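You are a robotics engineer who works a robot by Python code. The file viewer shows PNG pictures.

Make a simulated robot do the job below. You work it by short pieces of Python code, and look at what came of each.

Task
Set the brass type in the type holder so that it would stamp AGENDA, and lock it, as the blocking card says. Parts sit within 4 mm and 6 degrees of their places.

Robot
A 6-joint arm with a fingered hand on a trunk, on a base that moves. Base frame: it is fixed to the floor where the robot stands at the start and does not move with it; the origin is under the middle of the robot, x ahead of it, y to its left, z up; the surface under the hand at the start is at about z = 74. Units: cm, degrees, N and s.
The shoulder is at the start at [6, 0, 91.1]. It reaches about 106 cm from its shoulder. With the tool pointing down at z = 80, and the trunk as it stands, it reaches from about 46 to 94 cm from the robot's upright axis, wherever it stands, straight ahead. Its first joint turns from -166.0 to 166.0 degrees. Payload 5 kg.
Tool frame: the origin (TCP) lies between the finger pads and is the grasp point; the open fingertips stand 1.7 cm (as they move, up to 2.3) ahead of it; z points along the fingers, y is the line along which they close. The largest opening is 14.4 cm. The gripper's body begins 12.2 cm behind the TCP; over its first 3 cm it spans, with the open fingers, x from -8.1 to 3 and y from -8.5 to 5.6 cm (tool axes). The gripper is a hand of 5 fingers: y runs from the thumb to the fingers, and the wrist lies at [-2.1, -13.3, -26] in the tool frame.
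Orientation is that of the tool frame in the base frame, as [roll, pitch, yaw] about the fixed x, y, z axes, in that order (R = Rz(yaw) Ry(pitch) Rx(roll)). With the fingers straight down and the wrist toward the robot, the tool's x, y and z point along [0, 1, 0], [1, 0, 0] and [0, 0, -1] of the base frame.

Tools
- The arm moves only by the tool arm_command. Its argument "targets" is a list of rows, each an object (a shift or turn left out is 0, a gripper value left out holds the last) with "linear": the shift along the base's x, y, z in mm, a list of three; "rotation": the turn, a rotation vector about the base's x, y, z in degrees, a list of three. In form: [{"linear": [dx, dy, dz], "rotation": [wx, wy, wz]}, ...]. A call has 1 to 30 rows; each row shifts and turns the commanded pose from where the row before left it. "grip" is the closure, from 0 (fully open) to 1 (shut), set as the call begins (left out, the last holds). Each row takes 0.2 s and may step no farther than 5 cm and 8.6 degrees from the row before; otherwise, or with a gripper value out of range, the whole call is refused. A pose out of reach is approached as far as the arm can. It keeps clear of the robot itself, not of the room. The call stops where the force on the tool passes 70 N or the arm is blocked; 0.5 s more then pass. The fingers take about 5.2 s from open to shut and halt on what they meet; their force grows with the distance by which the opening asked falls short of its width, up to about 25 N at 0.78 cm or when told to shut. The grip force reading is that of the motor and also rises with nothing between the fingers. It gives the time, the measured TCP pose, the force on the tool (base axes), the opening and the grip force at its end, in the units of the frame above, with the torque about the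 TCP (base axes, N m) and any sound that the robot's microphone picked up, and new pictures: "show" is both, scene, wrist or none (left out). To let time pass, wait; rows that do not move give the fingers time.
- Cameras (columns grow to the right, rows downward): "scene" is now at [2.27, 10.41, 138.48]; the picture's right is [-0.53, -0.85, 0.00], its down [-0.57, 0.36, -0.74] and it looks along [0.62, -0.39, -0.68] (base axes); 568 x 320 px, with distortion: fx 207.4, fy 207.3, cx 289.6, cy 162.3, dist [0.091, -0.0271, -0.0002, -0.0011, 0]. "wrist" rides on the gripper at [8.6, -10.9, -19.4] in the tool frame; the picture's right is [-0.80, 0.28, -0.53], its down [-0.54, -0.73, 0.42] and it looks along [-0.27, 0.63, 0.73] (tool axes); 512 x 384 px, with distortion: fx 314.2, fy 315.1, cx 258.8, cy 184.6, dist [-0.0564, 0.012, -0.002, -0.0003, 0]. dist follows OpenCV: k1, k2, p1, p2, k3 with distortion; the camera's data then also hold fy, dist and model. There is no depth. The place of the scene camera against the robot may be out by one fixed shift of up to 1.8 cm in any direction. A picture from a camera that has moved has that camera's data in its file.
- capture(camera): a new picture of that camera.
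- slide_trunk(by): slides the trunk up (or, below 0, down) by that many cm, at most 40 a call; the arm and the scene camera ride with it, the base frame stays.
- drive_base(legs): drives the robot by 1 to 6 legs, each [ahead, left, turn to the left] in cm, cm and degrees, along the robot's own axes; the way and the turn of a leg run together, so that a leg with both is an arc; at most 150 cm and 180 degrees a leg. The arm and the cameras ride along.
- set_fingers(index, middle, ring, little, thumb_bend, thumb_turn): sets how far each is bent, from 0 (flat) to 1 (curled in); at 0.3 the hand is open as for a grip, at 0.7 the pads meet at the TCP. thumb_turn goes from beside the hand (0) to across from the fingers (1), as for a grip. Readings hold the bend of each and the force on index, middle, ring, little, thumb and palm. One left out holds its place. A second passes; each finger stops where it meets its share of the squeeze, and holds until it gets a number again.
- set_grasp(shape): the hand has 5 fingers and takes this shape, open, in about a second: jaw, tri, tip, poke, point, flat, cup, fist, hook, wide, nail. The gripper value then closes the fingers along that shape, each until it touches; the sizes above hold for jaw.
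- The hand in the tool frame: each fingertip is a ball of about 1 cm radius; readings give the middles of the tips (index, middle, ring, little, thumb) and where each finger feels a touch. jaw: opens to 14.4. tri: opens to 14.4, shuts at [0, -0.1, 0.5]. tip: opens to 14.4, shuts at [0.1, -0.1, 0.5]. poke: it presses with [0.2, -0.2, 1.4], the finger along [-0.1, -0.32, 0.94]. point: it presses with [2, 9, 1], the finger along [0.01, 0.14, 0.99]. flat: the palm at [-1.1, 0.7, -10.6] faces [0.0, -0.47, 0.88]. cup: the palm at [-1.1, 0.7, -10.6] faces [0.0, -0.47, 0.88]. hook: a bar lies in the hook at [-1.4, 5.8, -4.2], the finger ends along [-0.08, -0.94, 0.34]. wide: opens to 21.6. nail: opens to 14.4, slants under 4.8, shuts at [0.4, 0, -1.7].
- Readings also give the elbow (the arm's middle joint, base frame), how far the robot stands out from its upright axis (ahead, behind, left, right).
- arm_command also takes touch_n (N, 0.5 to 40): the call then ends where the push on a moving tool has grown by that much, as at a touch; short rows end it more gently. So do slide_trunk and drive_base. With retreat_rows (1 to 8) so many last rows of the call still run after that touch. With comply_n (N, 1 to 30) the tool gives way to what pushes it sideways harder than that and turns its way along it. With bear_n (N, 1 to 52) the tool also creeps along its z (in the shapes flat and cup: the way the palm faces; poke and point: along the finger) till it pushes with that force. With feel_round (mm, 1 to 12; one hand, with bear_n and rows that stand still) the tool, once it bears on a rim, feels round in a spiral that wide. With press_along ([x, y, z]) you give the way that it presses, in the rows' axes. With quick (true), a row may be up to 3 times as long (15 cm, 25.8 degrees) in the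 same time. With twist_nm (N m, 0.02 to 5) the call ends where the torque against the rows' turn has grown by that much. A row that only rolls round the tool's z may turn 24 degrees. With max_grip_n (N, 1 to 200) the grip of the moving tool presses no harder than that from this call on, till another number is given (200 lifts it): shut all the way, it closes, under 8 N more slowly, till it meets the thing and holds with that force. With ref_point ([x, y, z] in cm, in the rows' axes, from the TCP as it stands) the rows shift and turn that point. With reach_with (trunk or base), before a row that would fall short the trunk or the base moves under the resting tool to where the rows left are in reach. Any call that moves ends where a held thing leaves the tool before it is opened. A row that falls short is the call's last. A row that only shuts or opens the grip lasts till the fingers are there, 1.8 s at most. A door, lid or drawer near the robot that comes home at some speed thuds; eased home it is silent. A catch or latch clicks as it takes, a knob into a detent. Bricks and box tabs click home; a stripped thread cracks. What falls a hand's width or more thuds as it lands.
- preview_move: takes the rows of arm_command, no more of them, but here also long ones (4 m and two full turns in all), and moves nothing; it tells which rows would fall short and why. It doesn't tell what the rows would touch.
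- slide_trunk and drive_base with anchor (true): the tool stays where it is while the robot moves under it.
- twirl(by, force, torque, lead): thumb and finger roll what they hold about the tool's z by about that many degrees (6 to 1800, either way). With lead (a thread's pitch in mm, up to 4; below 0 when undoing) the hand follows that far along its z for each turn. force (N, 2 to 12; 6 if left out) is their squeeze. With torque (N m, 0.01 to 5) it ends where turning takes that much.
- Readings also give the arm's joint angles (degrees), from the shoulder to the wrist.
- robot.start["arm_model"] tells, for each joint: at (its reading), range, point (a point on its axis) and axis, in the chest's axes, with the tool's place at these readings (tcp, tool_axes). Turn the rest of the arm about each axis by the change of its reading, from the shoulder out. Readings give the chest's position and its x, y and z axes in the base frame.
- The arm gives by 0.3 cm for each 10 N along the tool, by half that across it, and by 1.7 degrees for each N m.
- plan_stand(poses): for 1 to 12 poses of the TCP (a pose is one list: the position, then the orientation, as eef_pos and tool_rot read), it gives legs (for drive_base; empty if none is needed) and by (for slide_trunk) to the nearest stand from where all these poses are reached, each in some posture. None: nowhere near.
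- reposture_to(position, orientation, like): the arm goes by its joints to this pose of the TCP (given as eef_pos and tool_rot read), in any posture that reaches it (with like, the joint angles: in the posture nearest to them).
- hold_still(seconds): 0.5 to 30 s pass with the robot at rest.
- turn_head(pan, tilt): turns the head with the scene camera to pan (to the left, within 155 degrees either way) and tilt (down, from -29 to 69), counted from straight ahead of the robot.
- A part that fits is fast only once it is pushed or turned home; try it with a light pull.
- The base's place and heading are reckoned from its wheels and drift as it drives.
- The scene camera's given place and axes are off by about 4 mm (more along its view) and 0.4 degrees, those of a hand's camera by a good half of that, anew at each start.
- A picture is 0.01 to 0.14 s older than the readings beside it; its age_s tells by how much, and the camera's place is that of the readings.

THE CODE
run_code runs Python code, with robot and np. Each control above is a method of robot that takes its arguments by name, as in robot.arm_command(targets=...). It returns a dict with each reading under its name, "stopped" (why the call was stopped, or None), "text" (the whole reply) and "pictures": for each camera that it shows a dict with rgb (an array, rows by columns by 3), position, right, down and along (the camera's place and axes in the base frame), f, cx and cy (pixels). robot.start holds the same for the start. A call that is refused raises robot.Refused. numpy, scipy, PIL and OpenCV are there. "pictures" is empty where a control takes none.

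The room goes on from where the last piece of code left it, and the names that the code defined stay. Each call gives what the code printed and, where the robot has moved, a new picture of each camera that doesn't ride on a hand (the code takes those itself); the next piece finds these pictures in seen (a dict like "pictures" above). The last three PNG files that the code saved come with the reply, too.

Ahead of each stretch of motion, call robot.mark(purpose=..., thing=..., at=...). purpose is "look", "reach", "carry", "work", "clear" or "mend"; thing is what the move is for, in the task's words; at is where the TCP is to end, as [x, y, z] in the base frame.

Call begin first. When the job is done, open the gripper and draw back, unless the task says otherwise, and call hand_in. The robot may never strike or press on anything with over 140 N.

Request:
begin()

```text
The code runs in /workdir/runs/start0.
time_s: 0.0
eef_pos: [38.18, -24.87, 97.23]
tool_rot: [179.9, 0.0, 90.1]
force: [0.4, 0.2, -0.3]
moment: [-0.03, -0.03, 0.02]
gripper_width: 14.38
grip_force: 0.1
shape: jaw
bend: [0.3, 0.3, 0.3, 0.3, 0.3, 0.97]
finger forces: [0.1, 0.0, 0.0, 0.0, 0.0, 0.0]
fingertips: [[0.9, 8.05, 0.53], [-1.62, 8.21, 0.6], [-3.86, 8.36, 0.02], [-6.06, 8.04, -2.54], [-0.04, -8.28, 0.39]]
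joint angles: [55.0, -19.7, 0.0, 118.6, 13.4, 73.4, -86.5]
elbow: [1.15, 6.66, 125.69]
trunk travel left (down, up): [-32.0, 27.0]
robot x, y, heading: [-0.07, 0.25, -0.2]
stands out: [49.0, 31.9, 31.9, 33.7]
chest position: [0.06, -0.08, 91.02]
chest axes: [[1.0, 0.0, -0.0001], [0.0, 1.0, 0.0001], [0.0001, -0.0001, 1.0]]
head pan, tilt: [-32.0, 42.6]
at 0 s; pictures: scene
```

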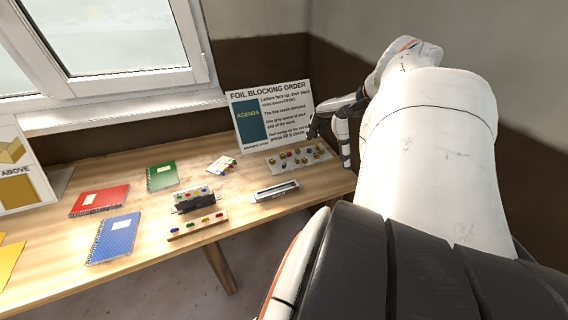

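```python
from PIL import Image
import cv2
print(robot.start.keys())
print(robot.start['arm_model'])
s=robot.capture(camera='scene'); w=robot.capture(camera='wrist')
print(s['text'])
ps=s['pictures']['scene']; pw=w['pictures']['wrist']
for p in (ps,pw):
    print({k:v for k,v in p.items() if k!='rgb'})
def save(p,name,crop=None,k=2):
    im=Image.fromarray(np.asarray(p['rgb']).astype('uint8'))
    if crop: im=im.crop(crop)
    im=im.resize((int(im.width*k),int(im.height*k)),Image.LANCZOS)
    im.save(name)
save(ps,'s.png',k=3); save(pw,'w.png',k=2); save(ps,'s2.png',crop=(150,70,370,250),k=6)
```

```text
dict_keys(['stopped', 'text', 'time_s', 'eef_pos', 'tool_rot', 'force', 'moment', 'gripper_width', 'grip_force', 'shape', 'bend', 'finger forces', 'fingertips', 'joint angles', 'elbow', 'trunk travel left (down, up)', 'robot x, y, heading', 'stands out', 'chest position', 'chest axes', 'head pan, tilt', 'pictures', 'arm_model'])
{'at': [55.0, -19.72, 0.0, 118.65, 13.41, 73.36, -86.5], 'range': [[-164.0, 164.0], [-84.0, 118.0], [0.0, 0.0], [2.0, 147.0], [-164.0, 164.0], [-164.0, 164.0], [-172.0, 172.0]], 'point': [[5.99, 0.0, -17.14], [5.99, 0.01, 0.02], [3.94, 2.94, 10.01], [1.26, 6.77, 34.64], [9.04, -4.35, 36.47], [24.85, -26.93, 32.15], [29.06, -26.93, 26.56]], 'axis': [[0.0001, -0.0001, -1.0], [0.8192, 0.5735, 0.0], [0.0, 0.0, 0.0], [0.8192, 0.5735, 0.0], [0.5666, -0.8093, -0.1551], [0.9913, 0.0528, 0.1208], [0.6019, 0.0, -0.7986]], 'slides': [False, False, False, False, False, False, False], 'tcp': [38.19, -24.8, 6.13], 'tool_axes': [[0.0, 1.0, 0.0], [1.0, 0.0, 0.0001], [0.0001, 0.0, -1.0]]}
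taken
{'position': array([  2.27,  10.41, 138.48]), 'right': array([-0.5298, -0.8481,  0.    ]), 'down': array([-0.5739,  0.3585, -0.7363]), 'along': array([ 0.6244, -0.3901, -0.6767]), 'f': 207.4, 'cx': 289.6, 'cy': 162.3, 'fy': 207.3, 'dist': array([ 0.091 , -0.0271, -0.0002, -0.0011,  0.    ]), 'model': 'radial', 'age_s': 0.096}
{'position': array([ 27.28, -16.18, 116.56]), 'right': array([ 0.2852, -0.7956,  0.5344]), 'down': array([-0.7256, -0.5436, -0.422 ]), 'along': array([ 0.6263, -0.2674, -0.7324]), 'f': 314.2, 'cx': 258.8, 'cy': 184.6, 'fy': 315.1, 'dist': array([-0.0564,  0.012 , -0.002 , -0.0003,  0.    ]), 'model': 'radial', 'age_s': 0.086}
at 0 s; pictures: s.png, w.png, s2.png
```

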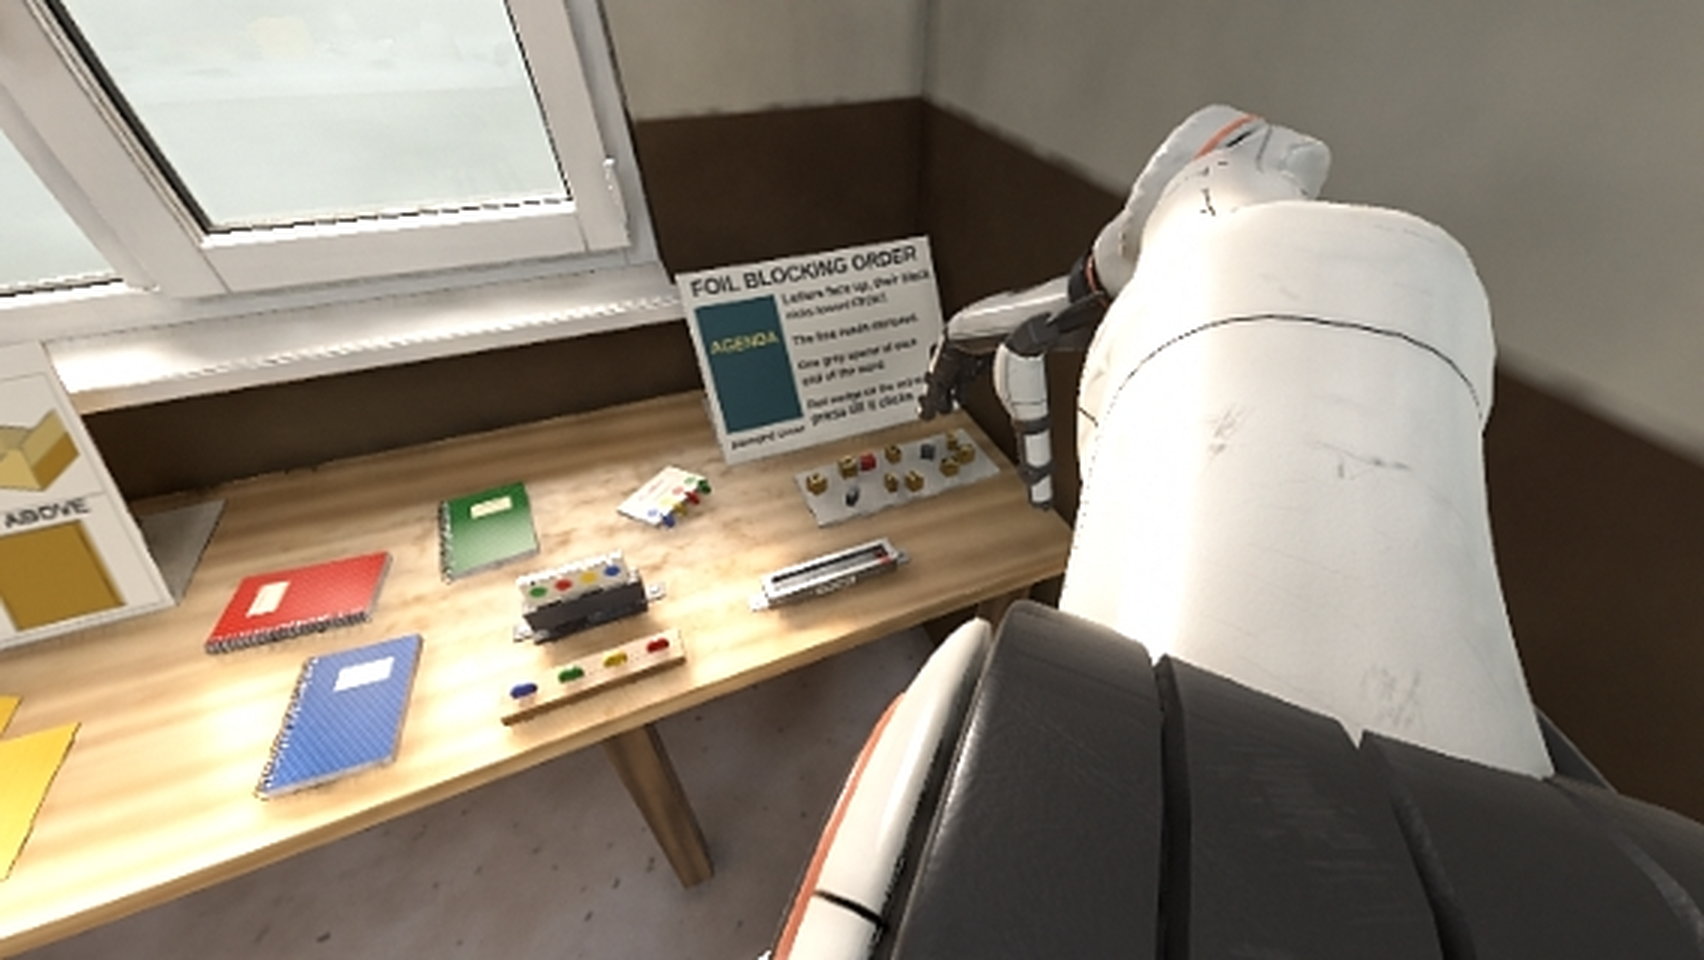

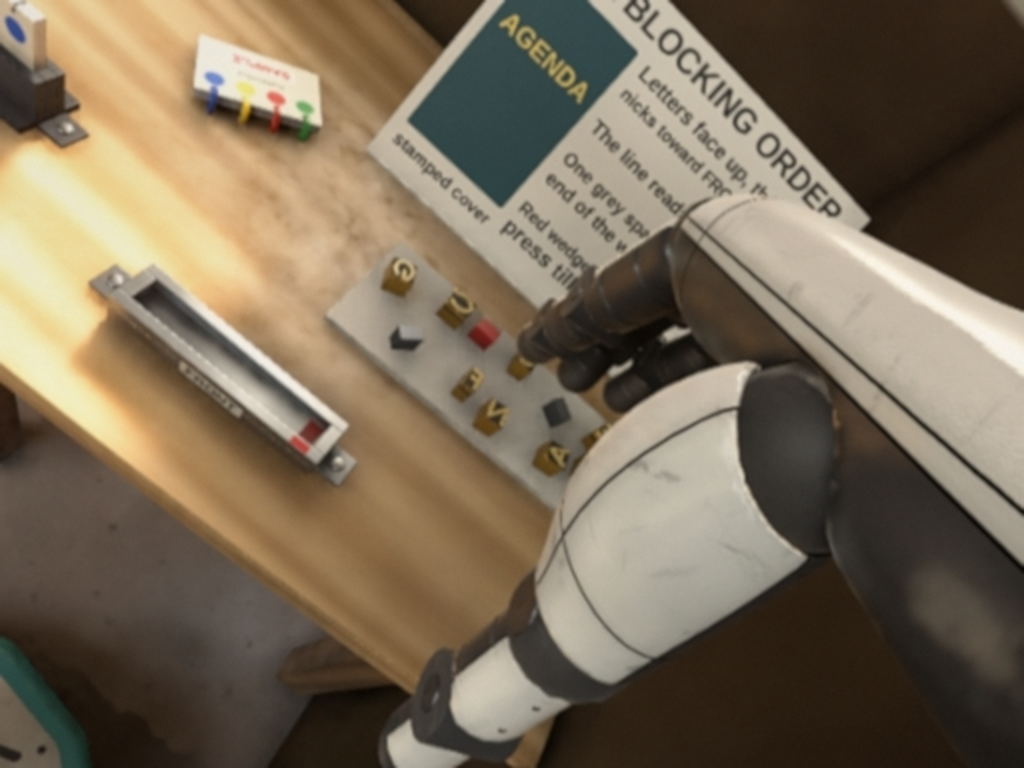

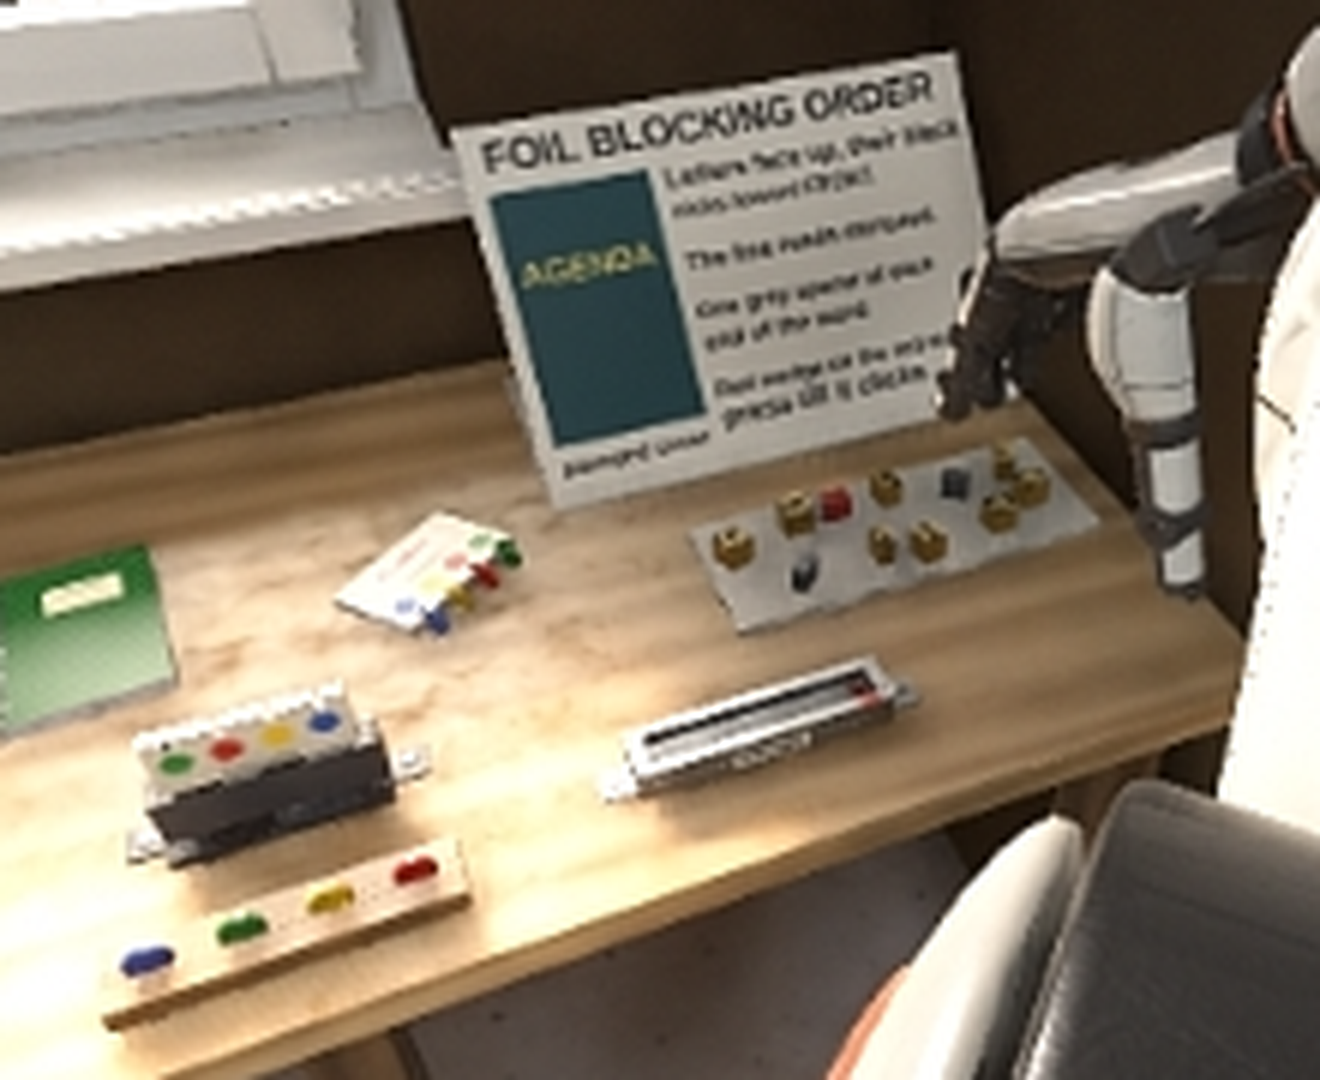

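```python
from scipy.spatial.transform import Rotation as Rot
from PIL import ImageDraw
def K(p): return np.array([[p['f'],0,p['cx']],[0,p.get('fy',p['f']),p['cy']],[0,0,1]])
def Rc(p): return np.array([p['right'],p['down'],p['along']])
def proj(p,X):
    X=np.atleast_2d(np.asarray(X,float))
    c=(X-p['position'])@Rc(p).T
    x=c[:,0]/c[:,2]; y=c[:,1]/c[:,2]
    k1,k2,p1,p2,k3=p['dist']; r2=x*x+y*y
    d=1+k1*r2+k2*r2**2+k3*r2**3
    xd=x*d+2*p1*x*y+p2*(r2+2*x*x); yd=y*d+p1*(r2+2*y*y)+2*p2*x*y
    return np.stack([p['f']*xd+p['cx'],p['fy']*yd+p['cy']],1)
def ray(p,uv):
    n=cv2.undistortPoints(np.array([[uv]],float),K(p),np.array(p['dist']))[0,0]
    d=np.array([n[0],n[1],1])@Rc(p); return d/np.linalg.norm(d)
def hit(p,uv,z):
    d=ray(p,uv); return p['position']+d*(z-p['position'][2])/d[2]
def tri(obs):
    A=np.zeros((3,3));b=np.zeros(3)
    for p,uv in obs:
        d=ray(p,uv);M=np.eye(3)-np.outer(d,d);A+=M;b+=M@p['position']
    X=np.linalg.solve(A,b)
    return X,[np.round(proj(p,X)[0]-uv,1) for p,uv in obs]
def ortho(p,xr,yr,z,s=30,name=None,grid=True,step=2):
    # up = +x, right = -y
    H=int((xr[1]-xr[0])*s);W=int((yr[1]-yr[0])*s)
    xs=xr[1]-(np.arange(H)+.5)/s; ys=yr[1]-(np.arange(W)+.5)/s
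    X,Y=np.meshgrid(xs,ys,indexing='ij')
    uv=proj(p,np.stack([X.ravel(),Y.ravel(),np.full(X.size,z)],1)).reshape(H,W,2).astype('float32')
    im=cv2.remap(np.asarray(p['rgb']).astype('uint8'),uv[...,0],uv[...,1],cv2.INTER_CUBIC)
    im=Image.fromarray(im)
    if grid:
        d=ImageDraw.Draw(im)
        for x in np.arange(np.ceil(xr[0]/step)*step,xr[1],step):
            r=(xr[1]-x)*s; d.text((2,r-5),f'{x:g}',fill=(0,255,255))
            for y in np.arange(np.ceil(yr[0]/step)*step,yr[1],step):
                c=(yr[1]-y)*s; d.line([c-3,r,c+3,r],fill=(0,255,255)); d.line([c,r-3,c,r+3],fill=(0,255,255))
        for y in np.arange(np.ceil(yr[0]/step)*step,yr[1],step):
            d.text(((yr[1]-y)*s-8,2),f'{y:g}',fill=(0,255,255))
    if name: im.save(name)
    return im
ortho(ps,(38,76),(-56,-10),75.5,s=26,name='a.png'); ortho(pw,(38,76),(-56,-10),75.5,s=26,name='b.png')
save(pw,'c.png',crop=(30,100,320,270),k=5)
```

```text
at 0 s; pictures: a.png, b.png, c.png
```

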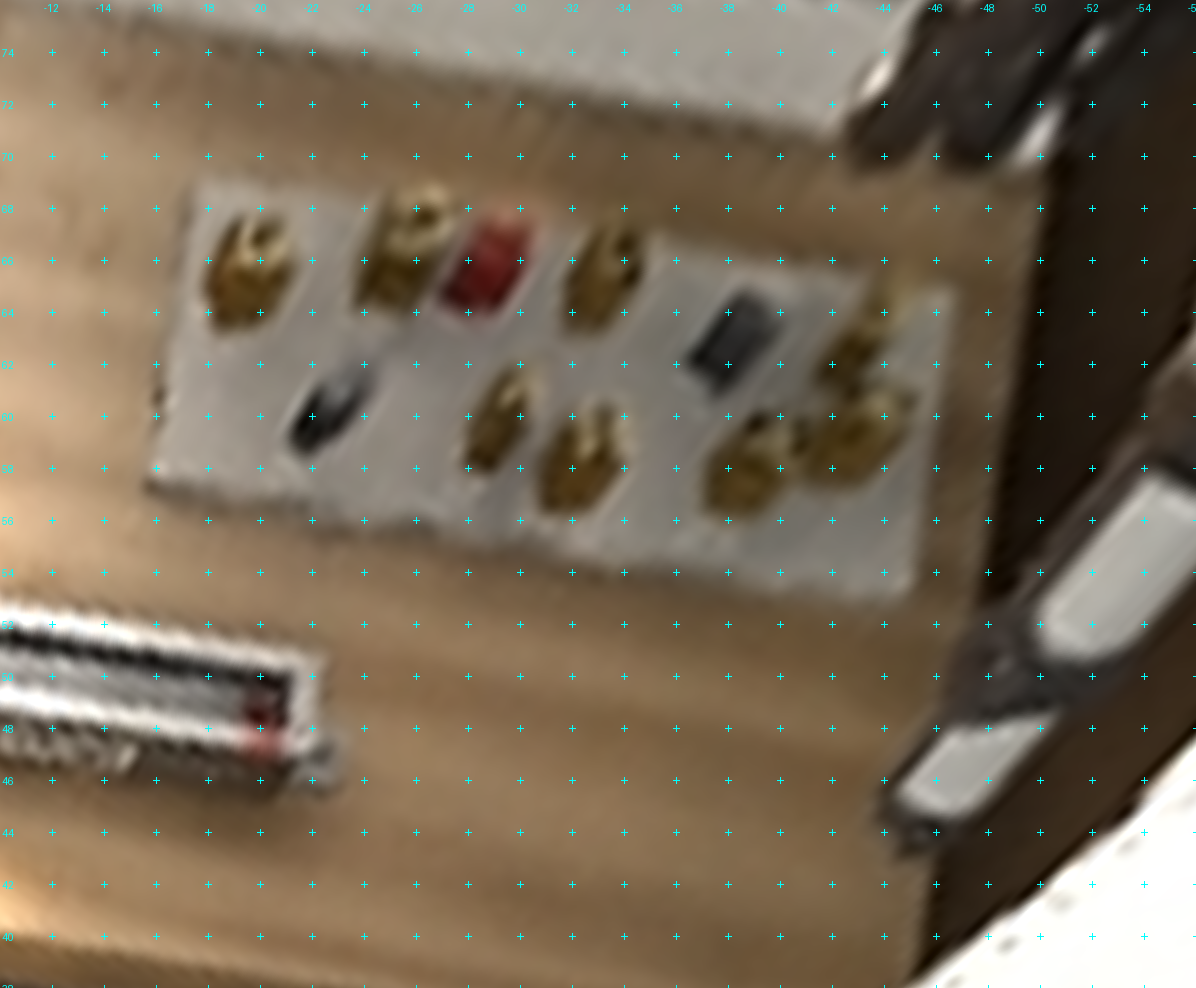

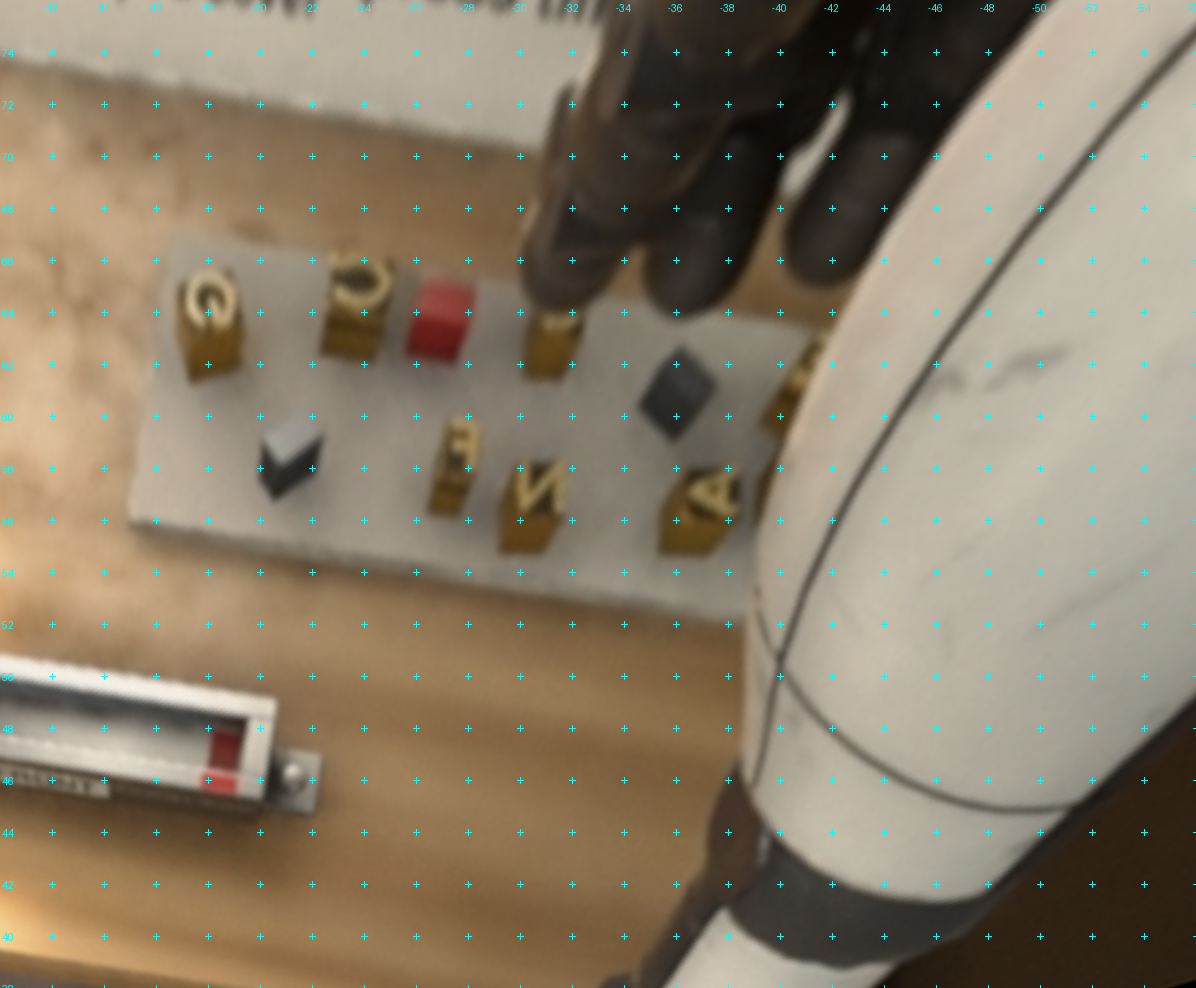

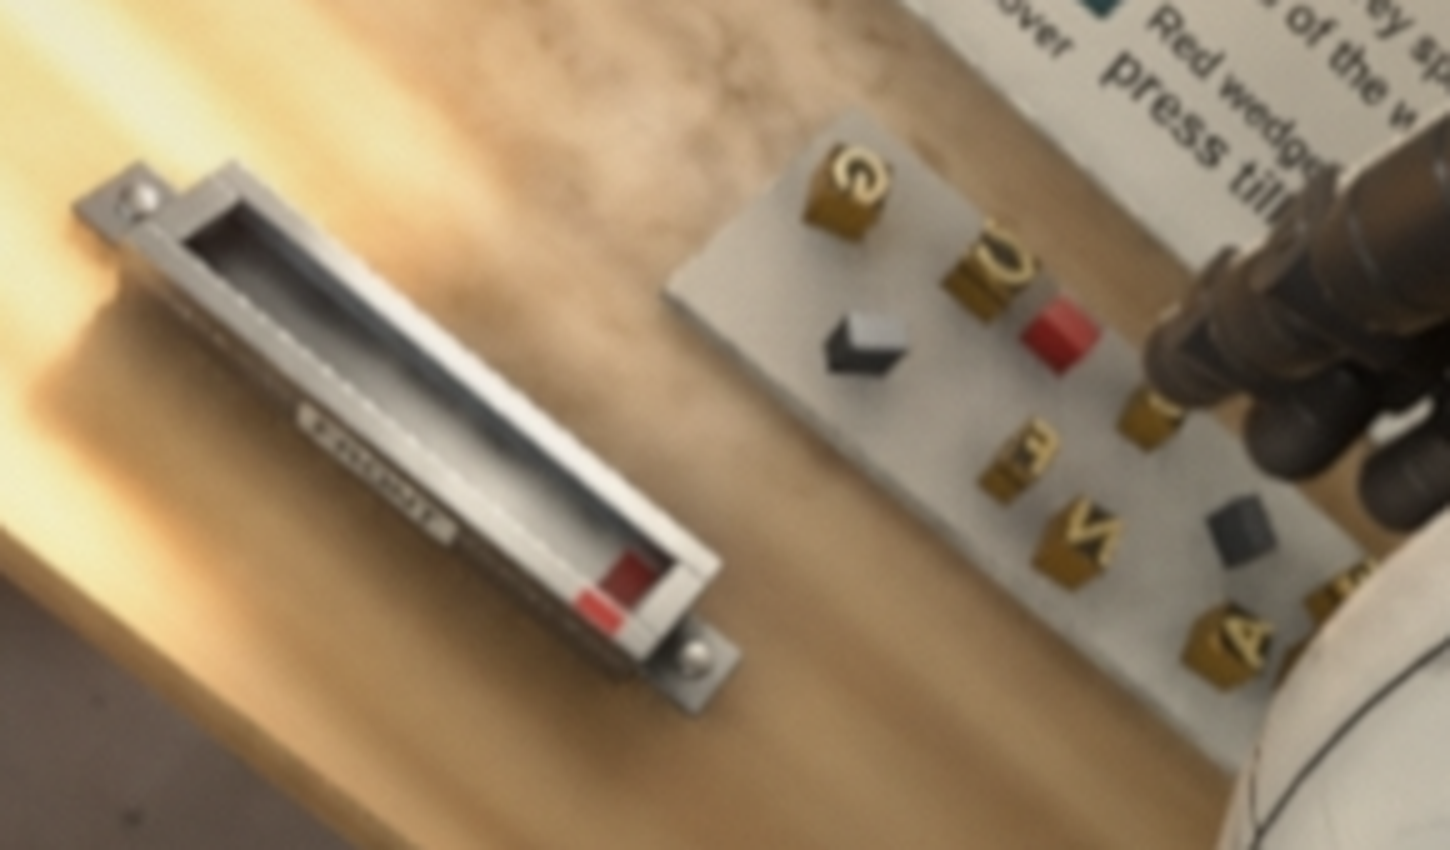

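```python
ps0,pw0=ps,pw
# card corners by two views
print('card BL',tri([(ps,(150+556/6-.5,70+510/6-.5)),(pw,(370/2-.5,151/2-.5))]))
print('card TR',tri([(ps,(150+955/6-.5,70+52/6-.5)),(pw,(871/2-.5,219/2-.5))]))
print('tray FL',tri([(ps,(150+740/6-.5,70+630/6-.5)),(pw,(30+668/5-.5,100+287/5-.5))]))
print('room corner rays',ray(ps,(307,33)),ray(ps,(307,70)), hit(ps,(160,148),74),hit(ps,(60,163),74))
ortho(pw,(40,56),(-25,1),75.5,s=45,name='a.png')
am=robot.start['arm_model']
def fk(q,chest=np.array([0,0,91.1])):
    pts=np.array(am['point'],float); ax=np.array(am['axis'],float)
    tcp=np.array(am['tcp'],float); R=np.array(am['tool_axes'],float).T
    for i in range(7):
        if np.linalg.norm(ax[i])<.5: continue
        r=Rot.from_rotvec(ax[i]/np.linalg.norm(ax[i])*np.radians(q[i]-am['at'][i])).as_matrix()
        o=pts[i].copy()
        pts[i+1:]=(pts[i+1:]-o)@r.T+o; ax[i+1:]=ax[i+1:]@r.T
        tcp=r@(tcp-o)+o; R=r@R
    return tcp+chest,R,pts+chest
def Rdown(yaw): return Rot.from_euler('xyz',[180,0,yaw],degrees=True)
cmd={'p':np.array([38.2,-24.85,97.2]),'R':Rdown(90)}
def rows_to(p,R,p0=None,R0=None):
    p0=cmd['p'] if p0 is None else p0; R0=cmd['R'] if R0 is None else R0
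    return [{'linear':((np.array(p)-p0)*10).tolist(),'rotation':(R*R0.inv()).as_rotvec(degrees=True).tolist()}]
for p,y in [((56,-40,85),90),((50,-4,77),81),((47,-19,77),81),((57,-37,77),0),((57,-37,77),-30),((57,-37,77),180),((57,-37,77),210)]:
    print(p,y,robot.preview_move(targets=rows_to(p,Rdown(y)))['text'])
```

```text
card BL (array([74.58084002, -9.64959377, 76.17980929]), [array([0.8, 1.6]), array([ 2.2, -3.8])])
card TR (array([ 90.16480201, -55.35924593,  96.15538274]), [array([-1.4,  1.6]), array([5.2, 0.5])])
tray FL (array([ 55.02101253, -14.94077963,  77.8384426 ]), [array([0.8, 0.9]), array([ 0.9, -3.2])])
room corner rays [ 0.79234895 -0.57734468 -0.19711993] [ 0.75984356 -0.56378374 -0.32370612] [103.3320691   20.62826881  74.        ] [113.41689511  56.81027112  74.        ]
(56, -40, 85) 90 every row is in reach
fingertips at the last pose, as now bent (base frame): [[64.1, -39.1, 84.5], [64.2, -41.6, 84.4], [64.3, -43.9, 85.0], [64.0, -46.1, 87.6], [47.7, -40.0, 84.7]]
(50, -4, 77) 81 every row is in reach
fingertips at the last pose, as now bent (base frame): [[58.1, -4.3, 76.5], [57.8, -6.8, 76.4], [57.6, -9.1, 77.0], [56.9, -11.2, 79.6], [41.8, -2.7, 76.7]]
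(47, -19, 77) 81 every row is in reach
fingertips at the last pose, as now bent (base frame): [[55.1, -19.3, 76.5], [54.8, -21.8, 76.4], [54.6, -24.1, 77.0], [53.9, -26.2, 79.6], [38.8, -17.7, 76.7]]
(57, -37, 77) 0 every row is in reach
fingertips at the last pose, as now bent (base frame): [[57.9, -45.1, 76.5], [55.4, -45.2, 76.4], [53.1, -45.3, 77.0], [50.9, -45.0, 79.6], [57.0, -28.7, 76.7]]
(57, -37, 77) -30 every row is in reach
fingertips at the last pose, as now bent (base frame): [[53.7, -44.4, 76.5], [51.5, -43.3, 76.4], [49.5, -42.2, 77.0], [47.7, -40.8, 79.6], [61.1, -29.8, 76.7]]
(57, -37, 77) 180 would fall short: row 1 (row 1: joint 6 at its end (1 is at the shoulder); short by 1.9 cm and 6.0 degrees; another posture of the arm reaches the last pose; with reach_with the robot looks for a place from which the rows are in reach)
fingertips at the last pose, as now bent (base frame): [[56.1, -28.9, 76.5], [58.6, -28.8, 76.4], [60.9, -28.7, 77.0], [63.1, -29.0, 79.6], [57.0, -45.3, 76.7]]
(57, -37, 77) 210 would fall short: row 1 (row 1: joint 6 at its end (1 is at the shoulder); short by 9.0 cm and 36.0 degrees; the last pose is in reach with the trunk moved by 5.0 cm; with reach_with the robot looks for a place from which the rows are in reach)
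fingertips at the last pose, as now bent (base frame): [[52.2, -30.4, 76.5], [54.3, -29.1, 76.4], [56.2, -27.8, 77.0], [58.3, -27.0, 79.6], [61.1, -44.1, 76.7]]
at 0 s; pictures: scene, a.png
```

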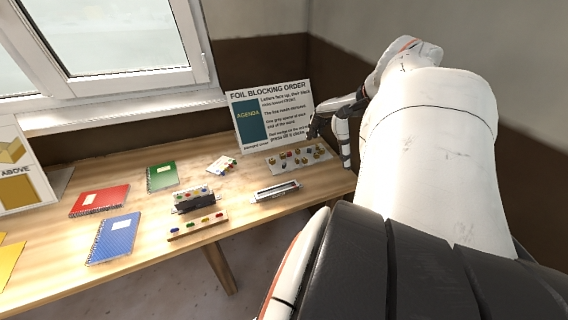

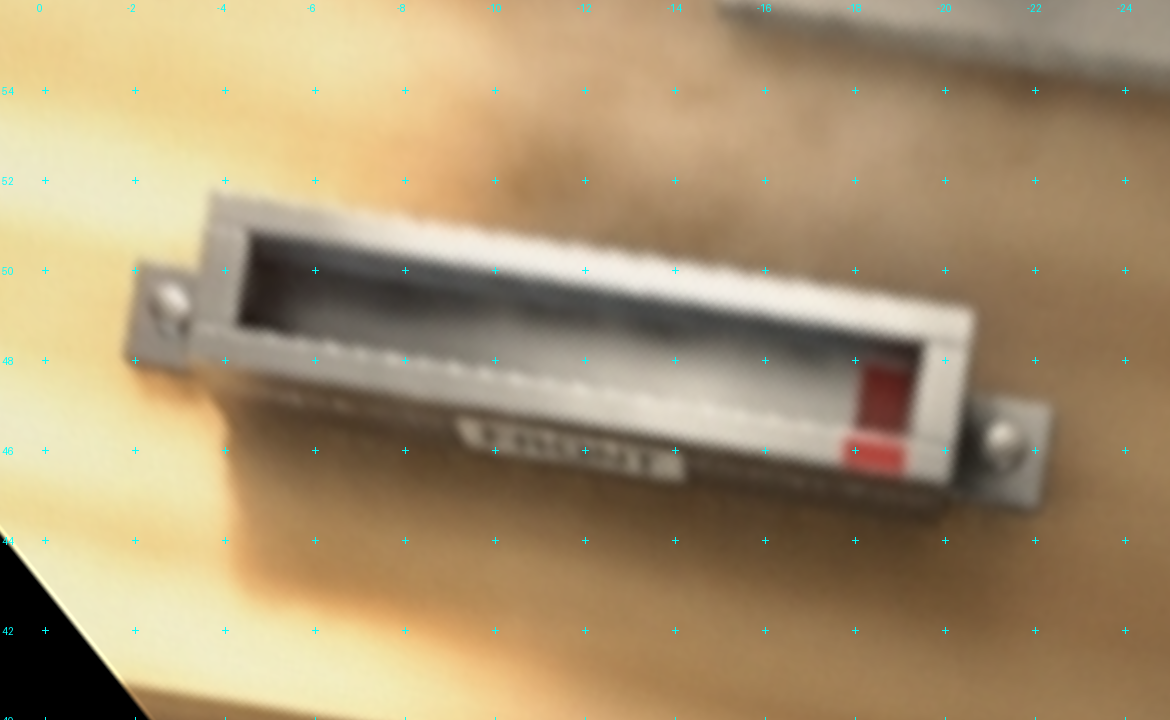

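```python
im=np.asarray(pw['rgb']).astype(float); g=(255*(im/255)**0.5).astype('uint8')
Image.fromarray(g).resize((1536,1152),Image.LANCZOS).save('a.png')
im=np.asarray(ps['rgb']).astype(float); g=(255*(im/255)**0.55).astype('uint8')
Image.fromarray(g).resize((1704,960),Image.LANCZOS).save('b.png')
print(hit(pw,(135,383),0),hit(pw,(155,350),0))
```

```text
[ 30.8732273  -44.53931386   0.        ] [ 41.55089863 -45.93088953   0.        ]
at 0 s; pictures: a.png, b.png
```

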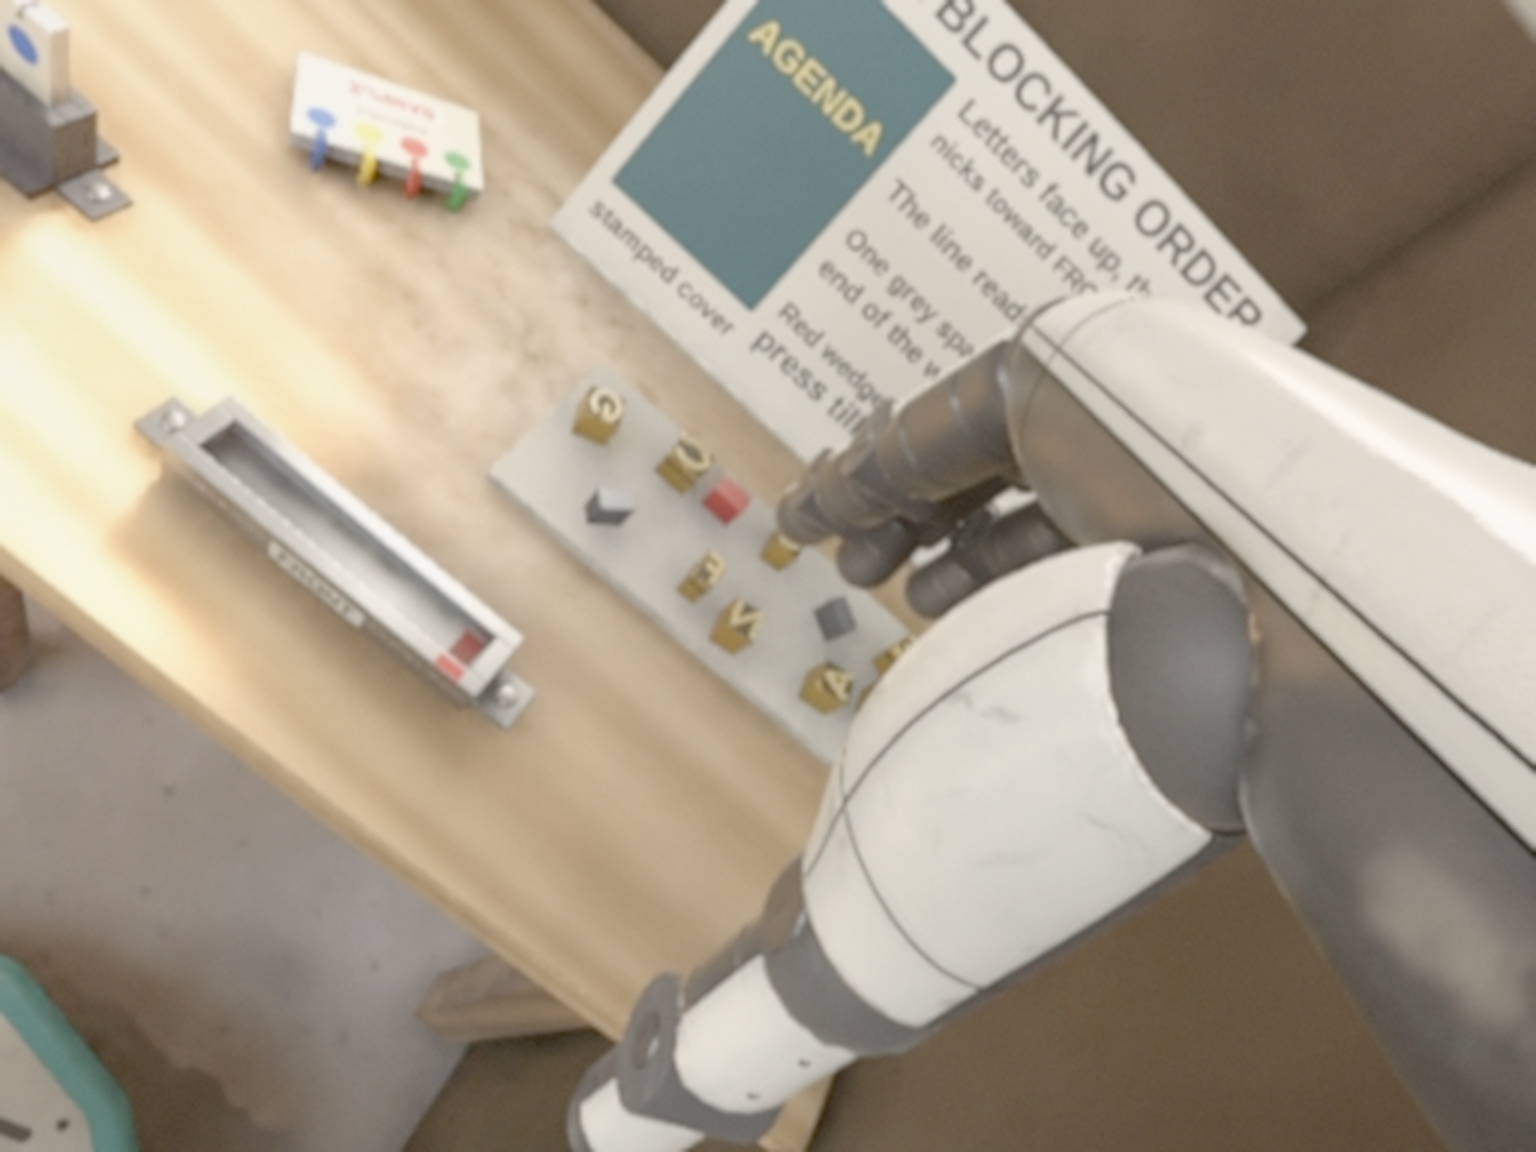

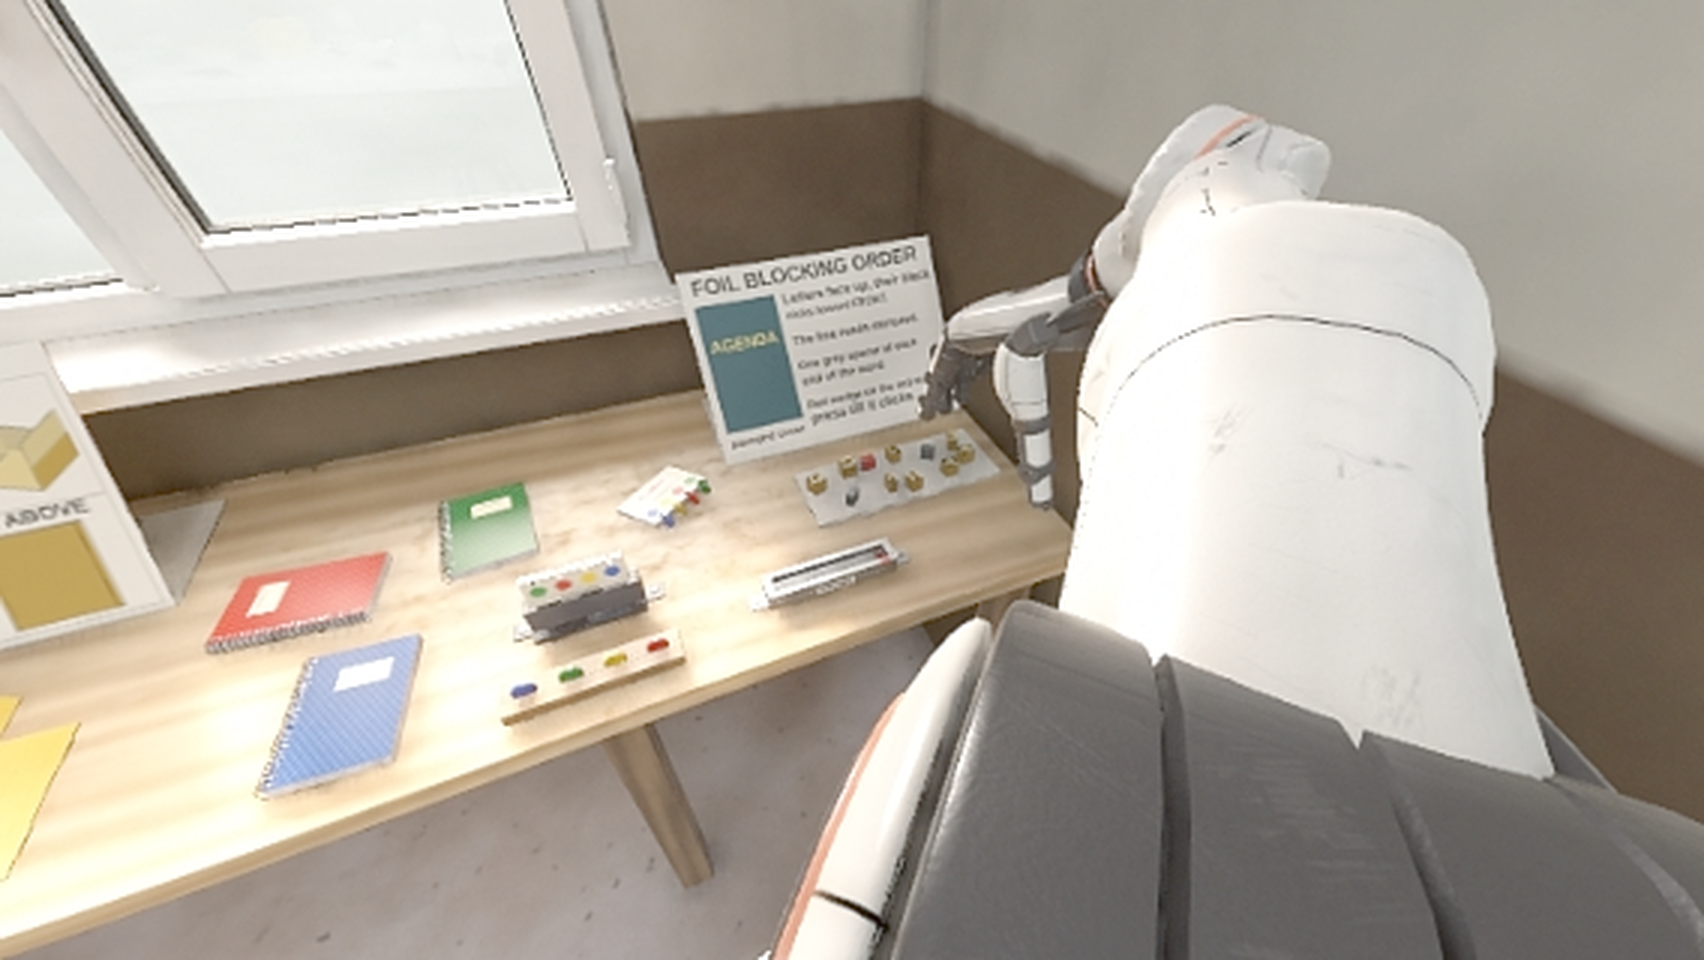

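```python
def az_int(p1,uv1,p2,uv2):
    d1=ray(p1,uv1)[:2];d2=ray(p2,uv2)[:2]
    t=np.linalg.solve(np.array([d1,-d2]).T,p2['position'][:2]-p1['position'][:2]); return p1['position'][:2]+t[0]*d1
for uv in [(1320/3,292/3),(1530/3,163/3)]:
    d=ray(pw,uv);print(np.degrees(np.arctan2(d[1],d[0])),az_int(ps,(307,33),pw,uv))
print('floor',hit(pw,(403/3,1150/3),0),hit(pw,(470/3,1045/3),0),hit(ps,(922/3,630/3),0),hit(ps,(938/3,652/3),0))
print('table edge',hit(pw,(832/3,1080/3),74),hit(pw,(805/3,1148/3),74),hit(ps,(965/3,412/3),74),hit(ps,(1070/3,530/3),74))
print('back edge',hit(pw,(590/3,2/3),74),hit(pw,(668/3,80/3),74))
# dado line on right wall
for z in (100,105,110,115,120):
    print(z,hit(ps,(922/3,97/3),z),hit(ps,(1120/3,195/3),z),hit(ps,(1500/3,350/3),z),hit(ps,(1700/3,450/3),z),hit(ps,(640/3,122/3),z))
print('card bottom',hit(pw,(370/2,151/2),74),hit(pw,(535/2,308/2),74))
```

```text
-30.26253602163219 [ 84.91087295 -49.8062317 ]
-30.674542626006538 [ 89.02805172 -52.806212  ]
floor [ 30.72454074 -44.39142577   0.        ] [ 42.20686632 -46.2109596    0.        ] [ 75.64757822 -51.88126167   0.        ] [ 68.185217   -51.50017586   0.        ]
table edge [ 37.74219428 -44.44474431  74.        ] [ 34.48578787 -43.87390072  74.        ] [ 69.30520383 -51.39402644  74.        ] [ 39.06781375 -46.10264843  74.        ]
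back edge [99.44938138 -0.63370827 74.        ] [97.71122756 -8.79784306 74.        ]
100 [ 158.56784306 -103.76674398  100.        ] [ 78.83003051 -89.71697642 100.        ] [ 19.6047279  -83.34773315 100.        ] [  2.00799842 -78.30743528 100.        ] [170.6640825 -32.9070703 100.       ]
105 [138.25887177 -88.93088847 105.        ] [ 68.8820016  -76.70671441 105.        ] [ 17.35229444 -71.16507552 105.        ] [  2.04204228 -66.779702   105.        ] [148.78335452 -27.27855285 105.        ]
110 [117.94990048 -74.09503296 110.        ] [ 58.93397268 -63.69645241 110.        ] [ 15.09986098 -58.98241788 110.        ] [  2.07608615 -55.25196873 110.        ] [126.90262655 -21.6500354  110.        ]
115 [ 97.64092918 -59.25917746 115.        ] [ 48.98594377 -50.6861904  115.        ] [ 12.84742752 -46.79976025 115.        ] [  2.11013001 -43.72423545 115.        ] [105.02189857 -16.02151795 115.        ]
120 [ 77.33195789 -44.42332195 120.        ] [ 39.03791486 -37.67592839 120.        ] [ 10.59499406 -34.61710262 120.        ] [  2.14417388 -32.19650218 120.        ] [ 83.1411706 -10.3930005 120.       ]
card bottom [75.82198688 -9.57173006 74.        ] [ 71.60413695 -31.06535978  74.        ]
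at 0 s; pictures: none, as the robot has not moved
```

```python
from scipy.spatial.transform import Slerp
log=[]; pics=[pw0]
def brief(r):
    print('t',r['time_s'],'pos',r['eef_pos'],'rot',r['tool_rot'],'F',r['force'],'w',r['gripper_width'],'gf',r['grip_force'],'ff',r['finger forces'],'stop',r['stopped'])
    for l in r['text'].split('\n'):
        if not l.split(':')[0] in ('time_s','eef_pos','tool_rot','force','moment','gripper_width','grip_force','shape','bend','finger forces','elbow','trunk travel left (down, up)','robot x, y, heading','stands out','chest position','chest axes','head pan, tilt'): print('   ',l)
def path_rows(wps,vmax=4.0,wmax=7.5,blend=2.0,rot_span=(0,1)):
    # wps: list of positions; last entry (p,R). corners are rounded, the turn is spread over rot_span of the way
    P=[cmd['p']]+[np.array(w,float) for w in wps[:-1]]+[np.array(wps[-1][0],float)]
    R1=wps[-1][1]; R0=cmd['R']
    pts=[P[0]]
    for i in range(1,len(P)-1):
        a=P[i-1]-P[i];b=P[i+1]-P[i];la=np.linalg.norm(a);lb=np.linalg.norm(b)
        A=P[i]+a/la*min(blend,la*.5);B=P[i]+b/lb*min(blend*1.5,lb*.5)
        for t in np.linspace(0,1,9): pts.append((1-t)**2*A+2*t*(1-t)*P[i]+t*t*B)
    pts.append(P[-1]); pts=np.array(pts)
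    s=np.r_[0,np.cumsum(np.linalg.norm(np.diff(pts,axis=0),axis=1)+1e-9)]
    L=s[-1]; rv=(R1*R0.inv()).as_rotvec(degrees=True); ang=np.linalg.norm(rv)
    u=np.linspace(0,1,400); fr=np.clip((u-rot_span[0])/(rot_span[1]-rot_span[0]),0,1)
    cost=np.r_[0,np.cumsum(np.maximum(np.diff(u)*L/vmax,np.diff(fr)*ang/wmax)+1e-9)]
    n=max(1,int(np.ceil(cost[-1]+(1.0 if cost[-1]>1 else 0))))
    wts=np.ones(n)
    if n>=3: wts[0]=wts[-1]=.5
    c=np.r_[0,np.cumsum(wts)]/wts.sum()*cost[-1]
    uu=np.interp(c,cost,u); ff=np.interp(uu,u,fr)
    Q=np.stack([np.interp(uu*L,s,pts[:,k]) for k in range(3)],1)
    return [{'linear':((Q[i+1]-Q[i])*10).tolist(),'rotation':(rv*(ff[i+1]-ff[i])).tolist()} for i in range(n)]
def go(p,yaw,via=(),vmax=4.0,wmax=7.5,blend=2.0,rot_span=(0,1),still=0,**kw):
    R=Rdown(yaw) if np.isscalar(yaw) else yaw
    rows=path_rows(list(via)+[(p,R)],vmax,wmax,blend,rot_span)+[{}]*still
    r=robot.arm_command(targets=rows,**kw)
    if r['stopped']:
        cmd['p']=np.array(r['eef_pos']); cmd['R']=Rot.from_euler('xyz',r['tool_rot'],degrees=True)
    else:
        cmd['p']=np.array(p,float); cmd['R']=R
    log.append(r); brief(r)
    return r
def snap():
    p=robot.capture(camera='wrist')['pictures']['wrist']; p['cmd_p']=cmd['p'].copy(); p['cmd_R']=cmd['R']; p['r']=log[-1]; pics.append(p); return p
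robot.mark(purpose='reach',thing='grey spacer',at=[58,-35.5,88])
r=robot.set_grasp(shape='tip'); brief(r)
r=go((58,-35.5,88),75,grip=0.72,still=2)
pw=snap(); save(pw,'a.png',k=3)
ortho(pw,(50,70),(-46,-14),76.5,s=45,name='b.png')
```

```text
t 0.9 pos [38.17, -24.88, 97.26] rot [179.9, 0.1, 90.0] F [-1.1, -0.3, -0.2] w 14.01 gf 0.1 ff [0.0, 0.0, 0.0, 0.1, 0.0, 0.0] stop None
    fingertips: [[-0.01, 7.62, 0.58], [-1.29, -0.51, -6.03], [-3.62, -1.03, -7.61], [-5.21, -1.29, -7.97], [-0.04, -8.28, 0.39]]
    joint angles: [55.0, -19.8, 0.0, 118.7, 13.4, 73.3, -86.4]
t 3.8 pos [57.98, -35.55, 88.12] rot [-179.9, 0.2, 75.2] F [1.1, -0.1, 0.5] w 3.98 gf 0.0 ff [0.1, 0.0, 0.0, 0.1, 0.0, 0.0] stop None
    mean force: [0.02, -0.32, -0.21]
    fingertips: [[0.13, 2.92, 0.48], [-1.25, -0.47, -6.72], [-3.6, -1.01, -7.92], [-5.22, -1.29, -8.93], [0.04, -3.04, 0.38]]
    joint angles: [41.4, 12.6, 0.0, 97.7, 13.7, 44.8, -54.0]
    joints allow a turn about the tool's z of: [150.0, -90.0]
at 4 s; pictures: scene, a.png, b.png
```

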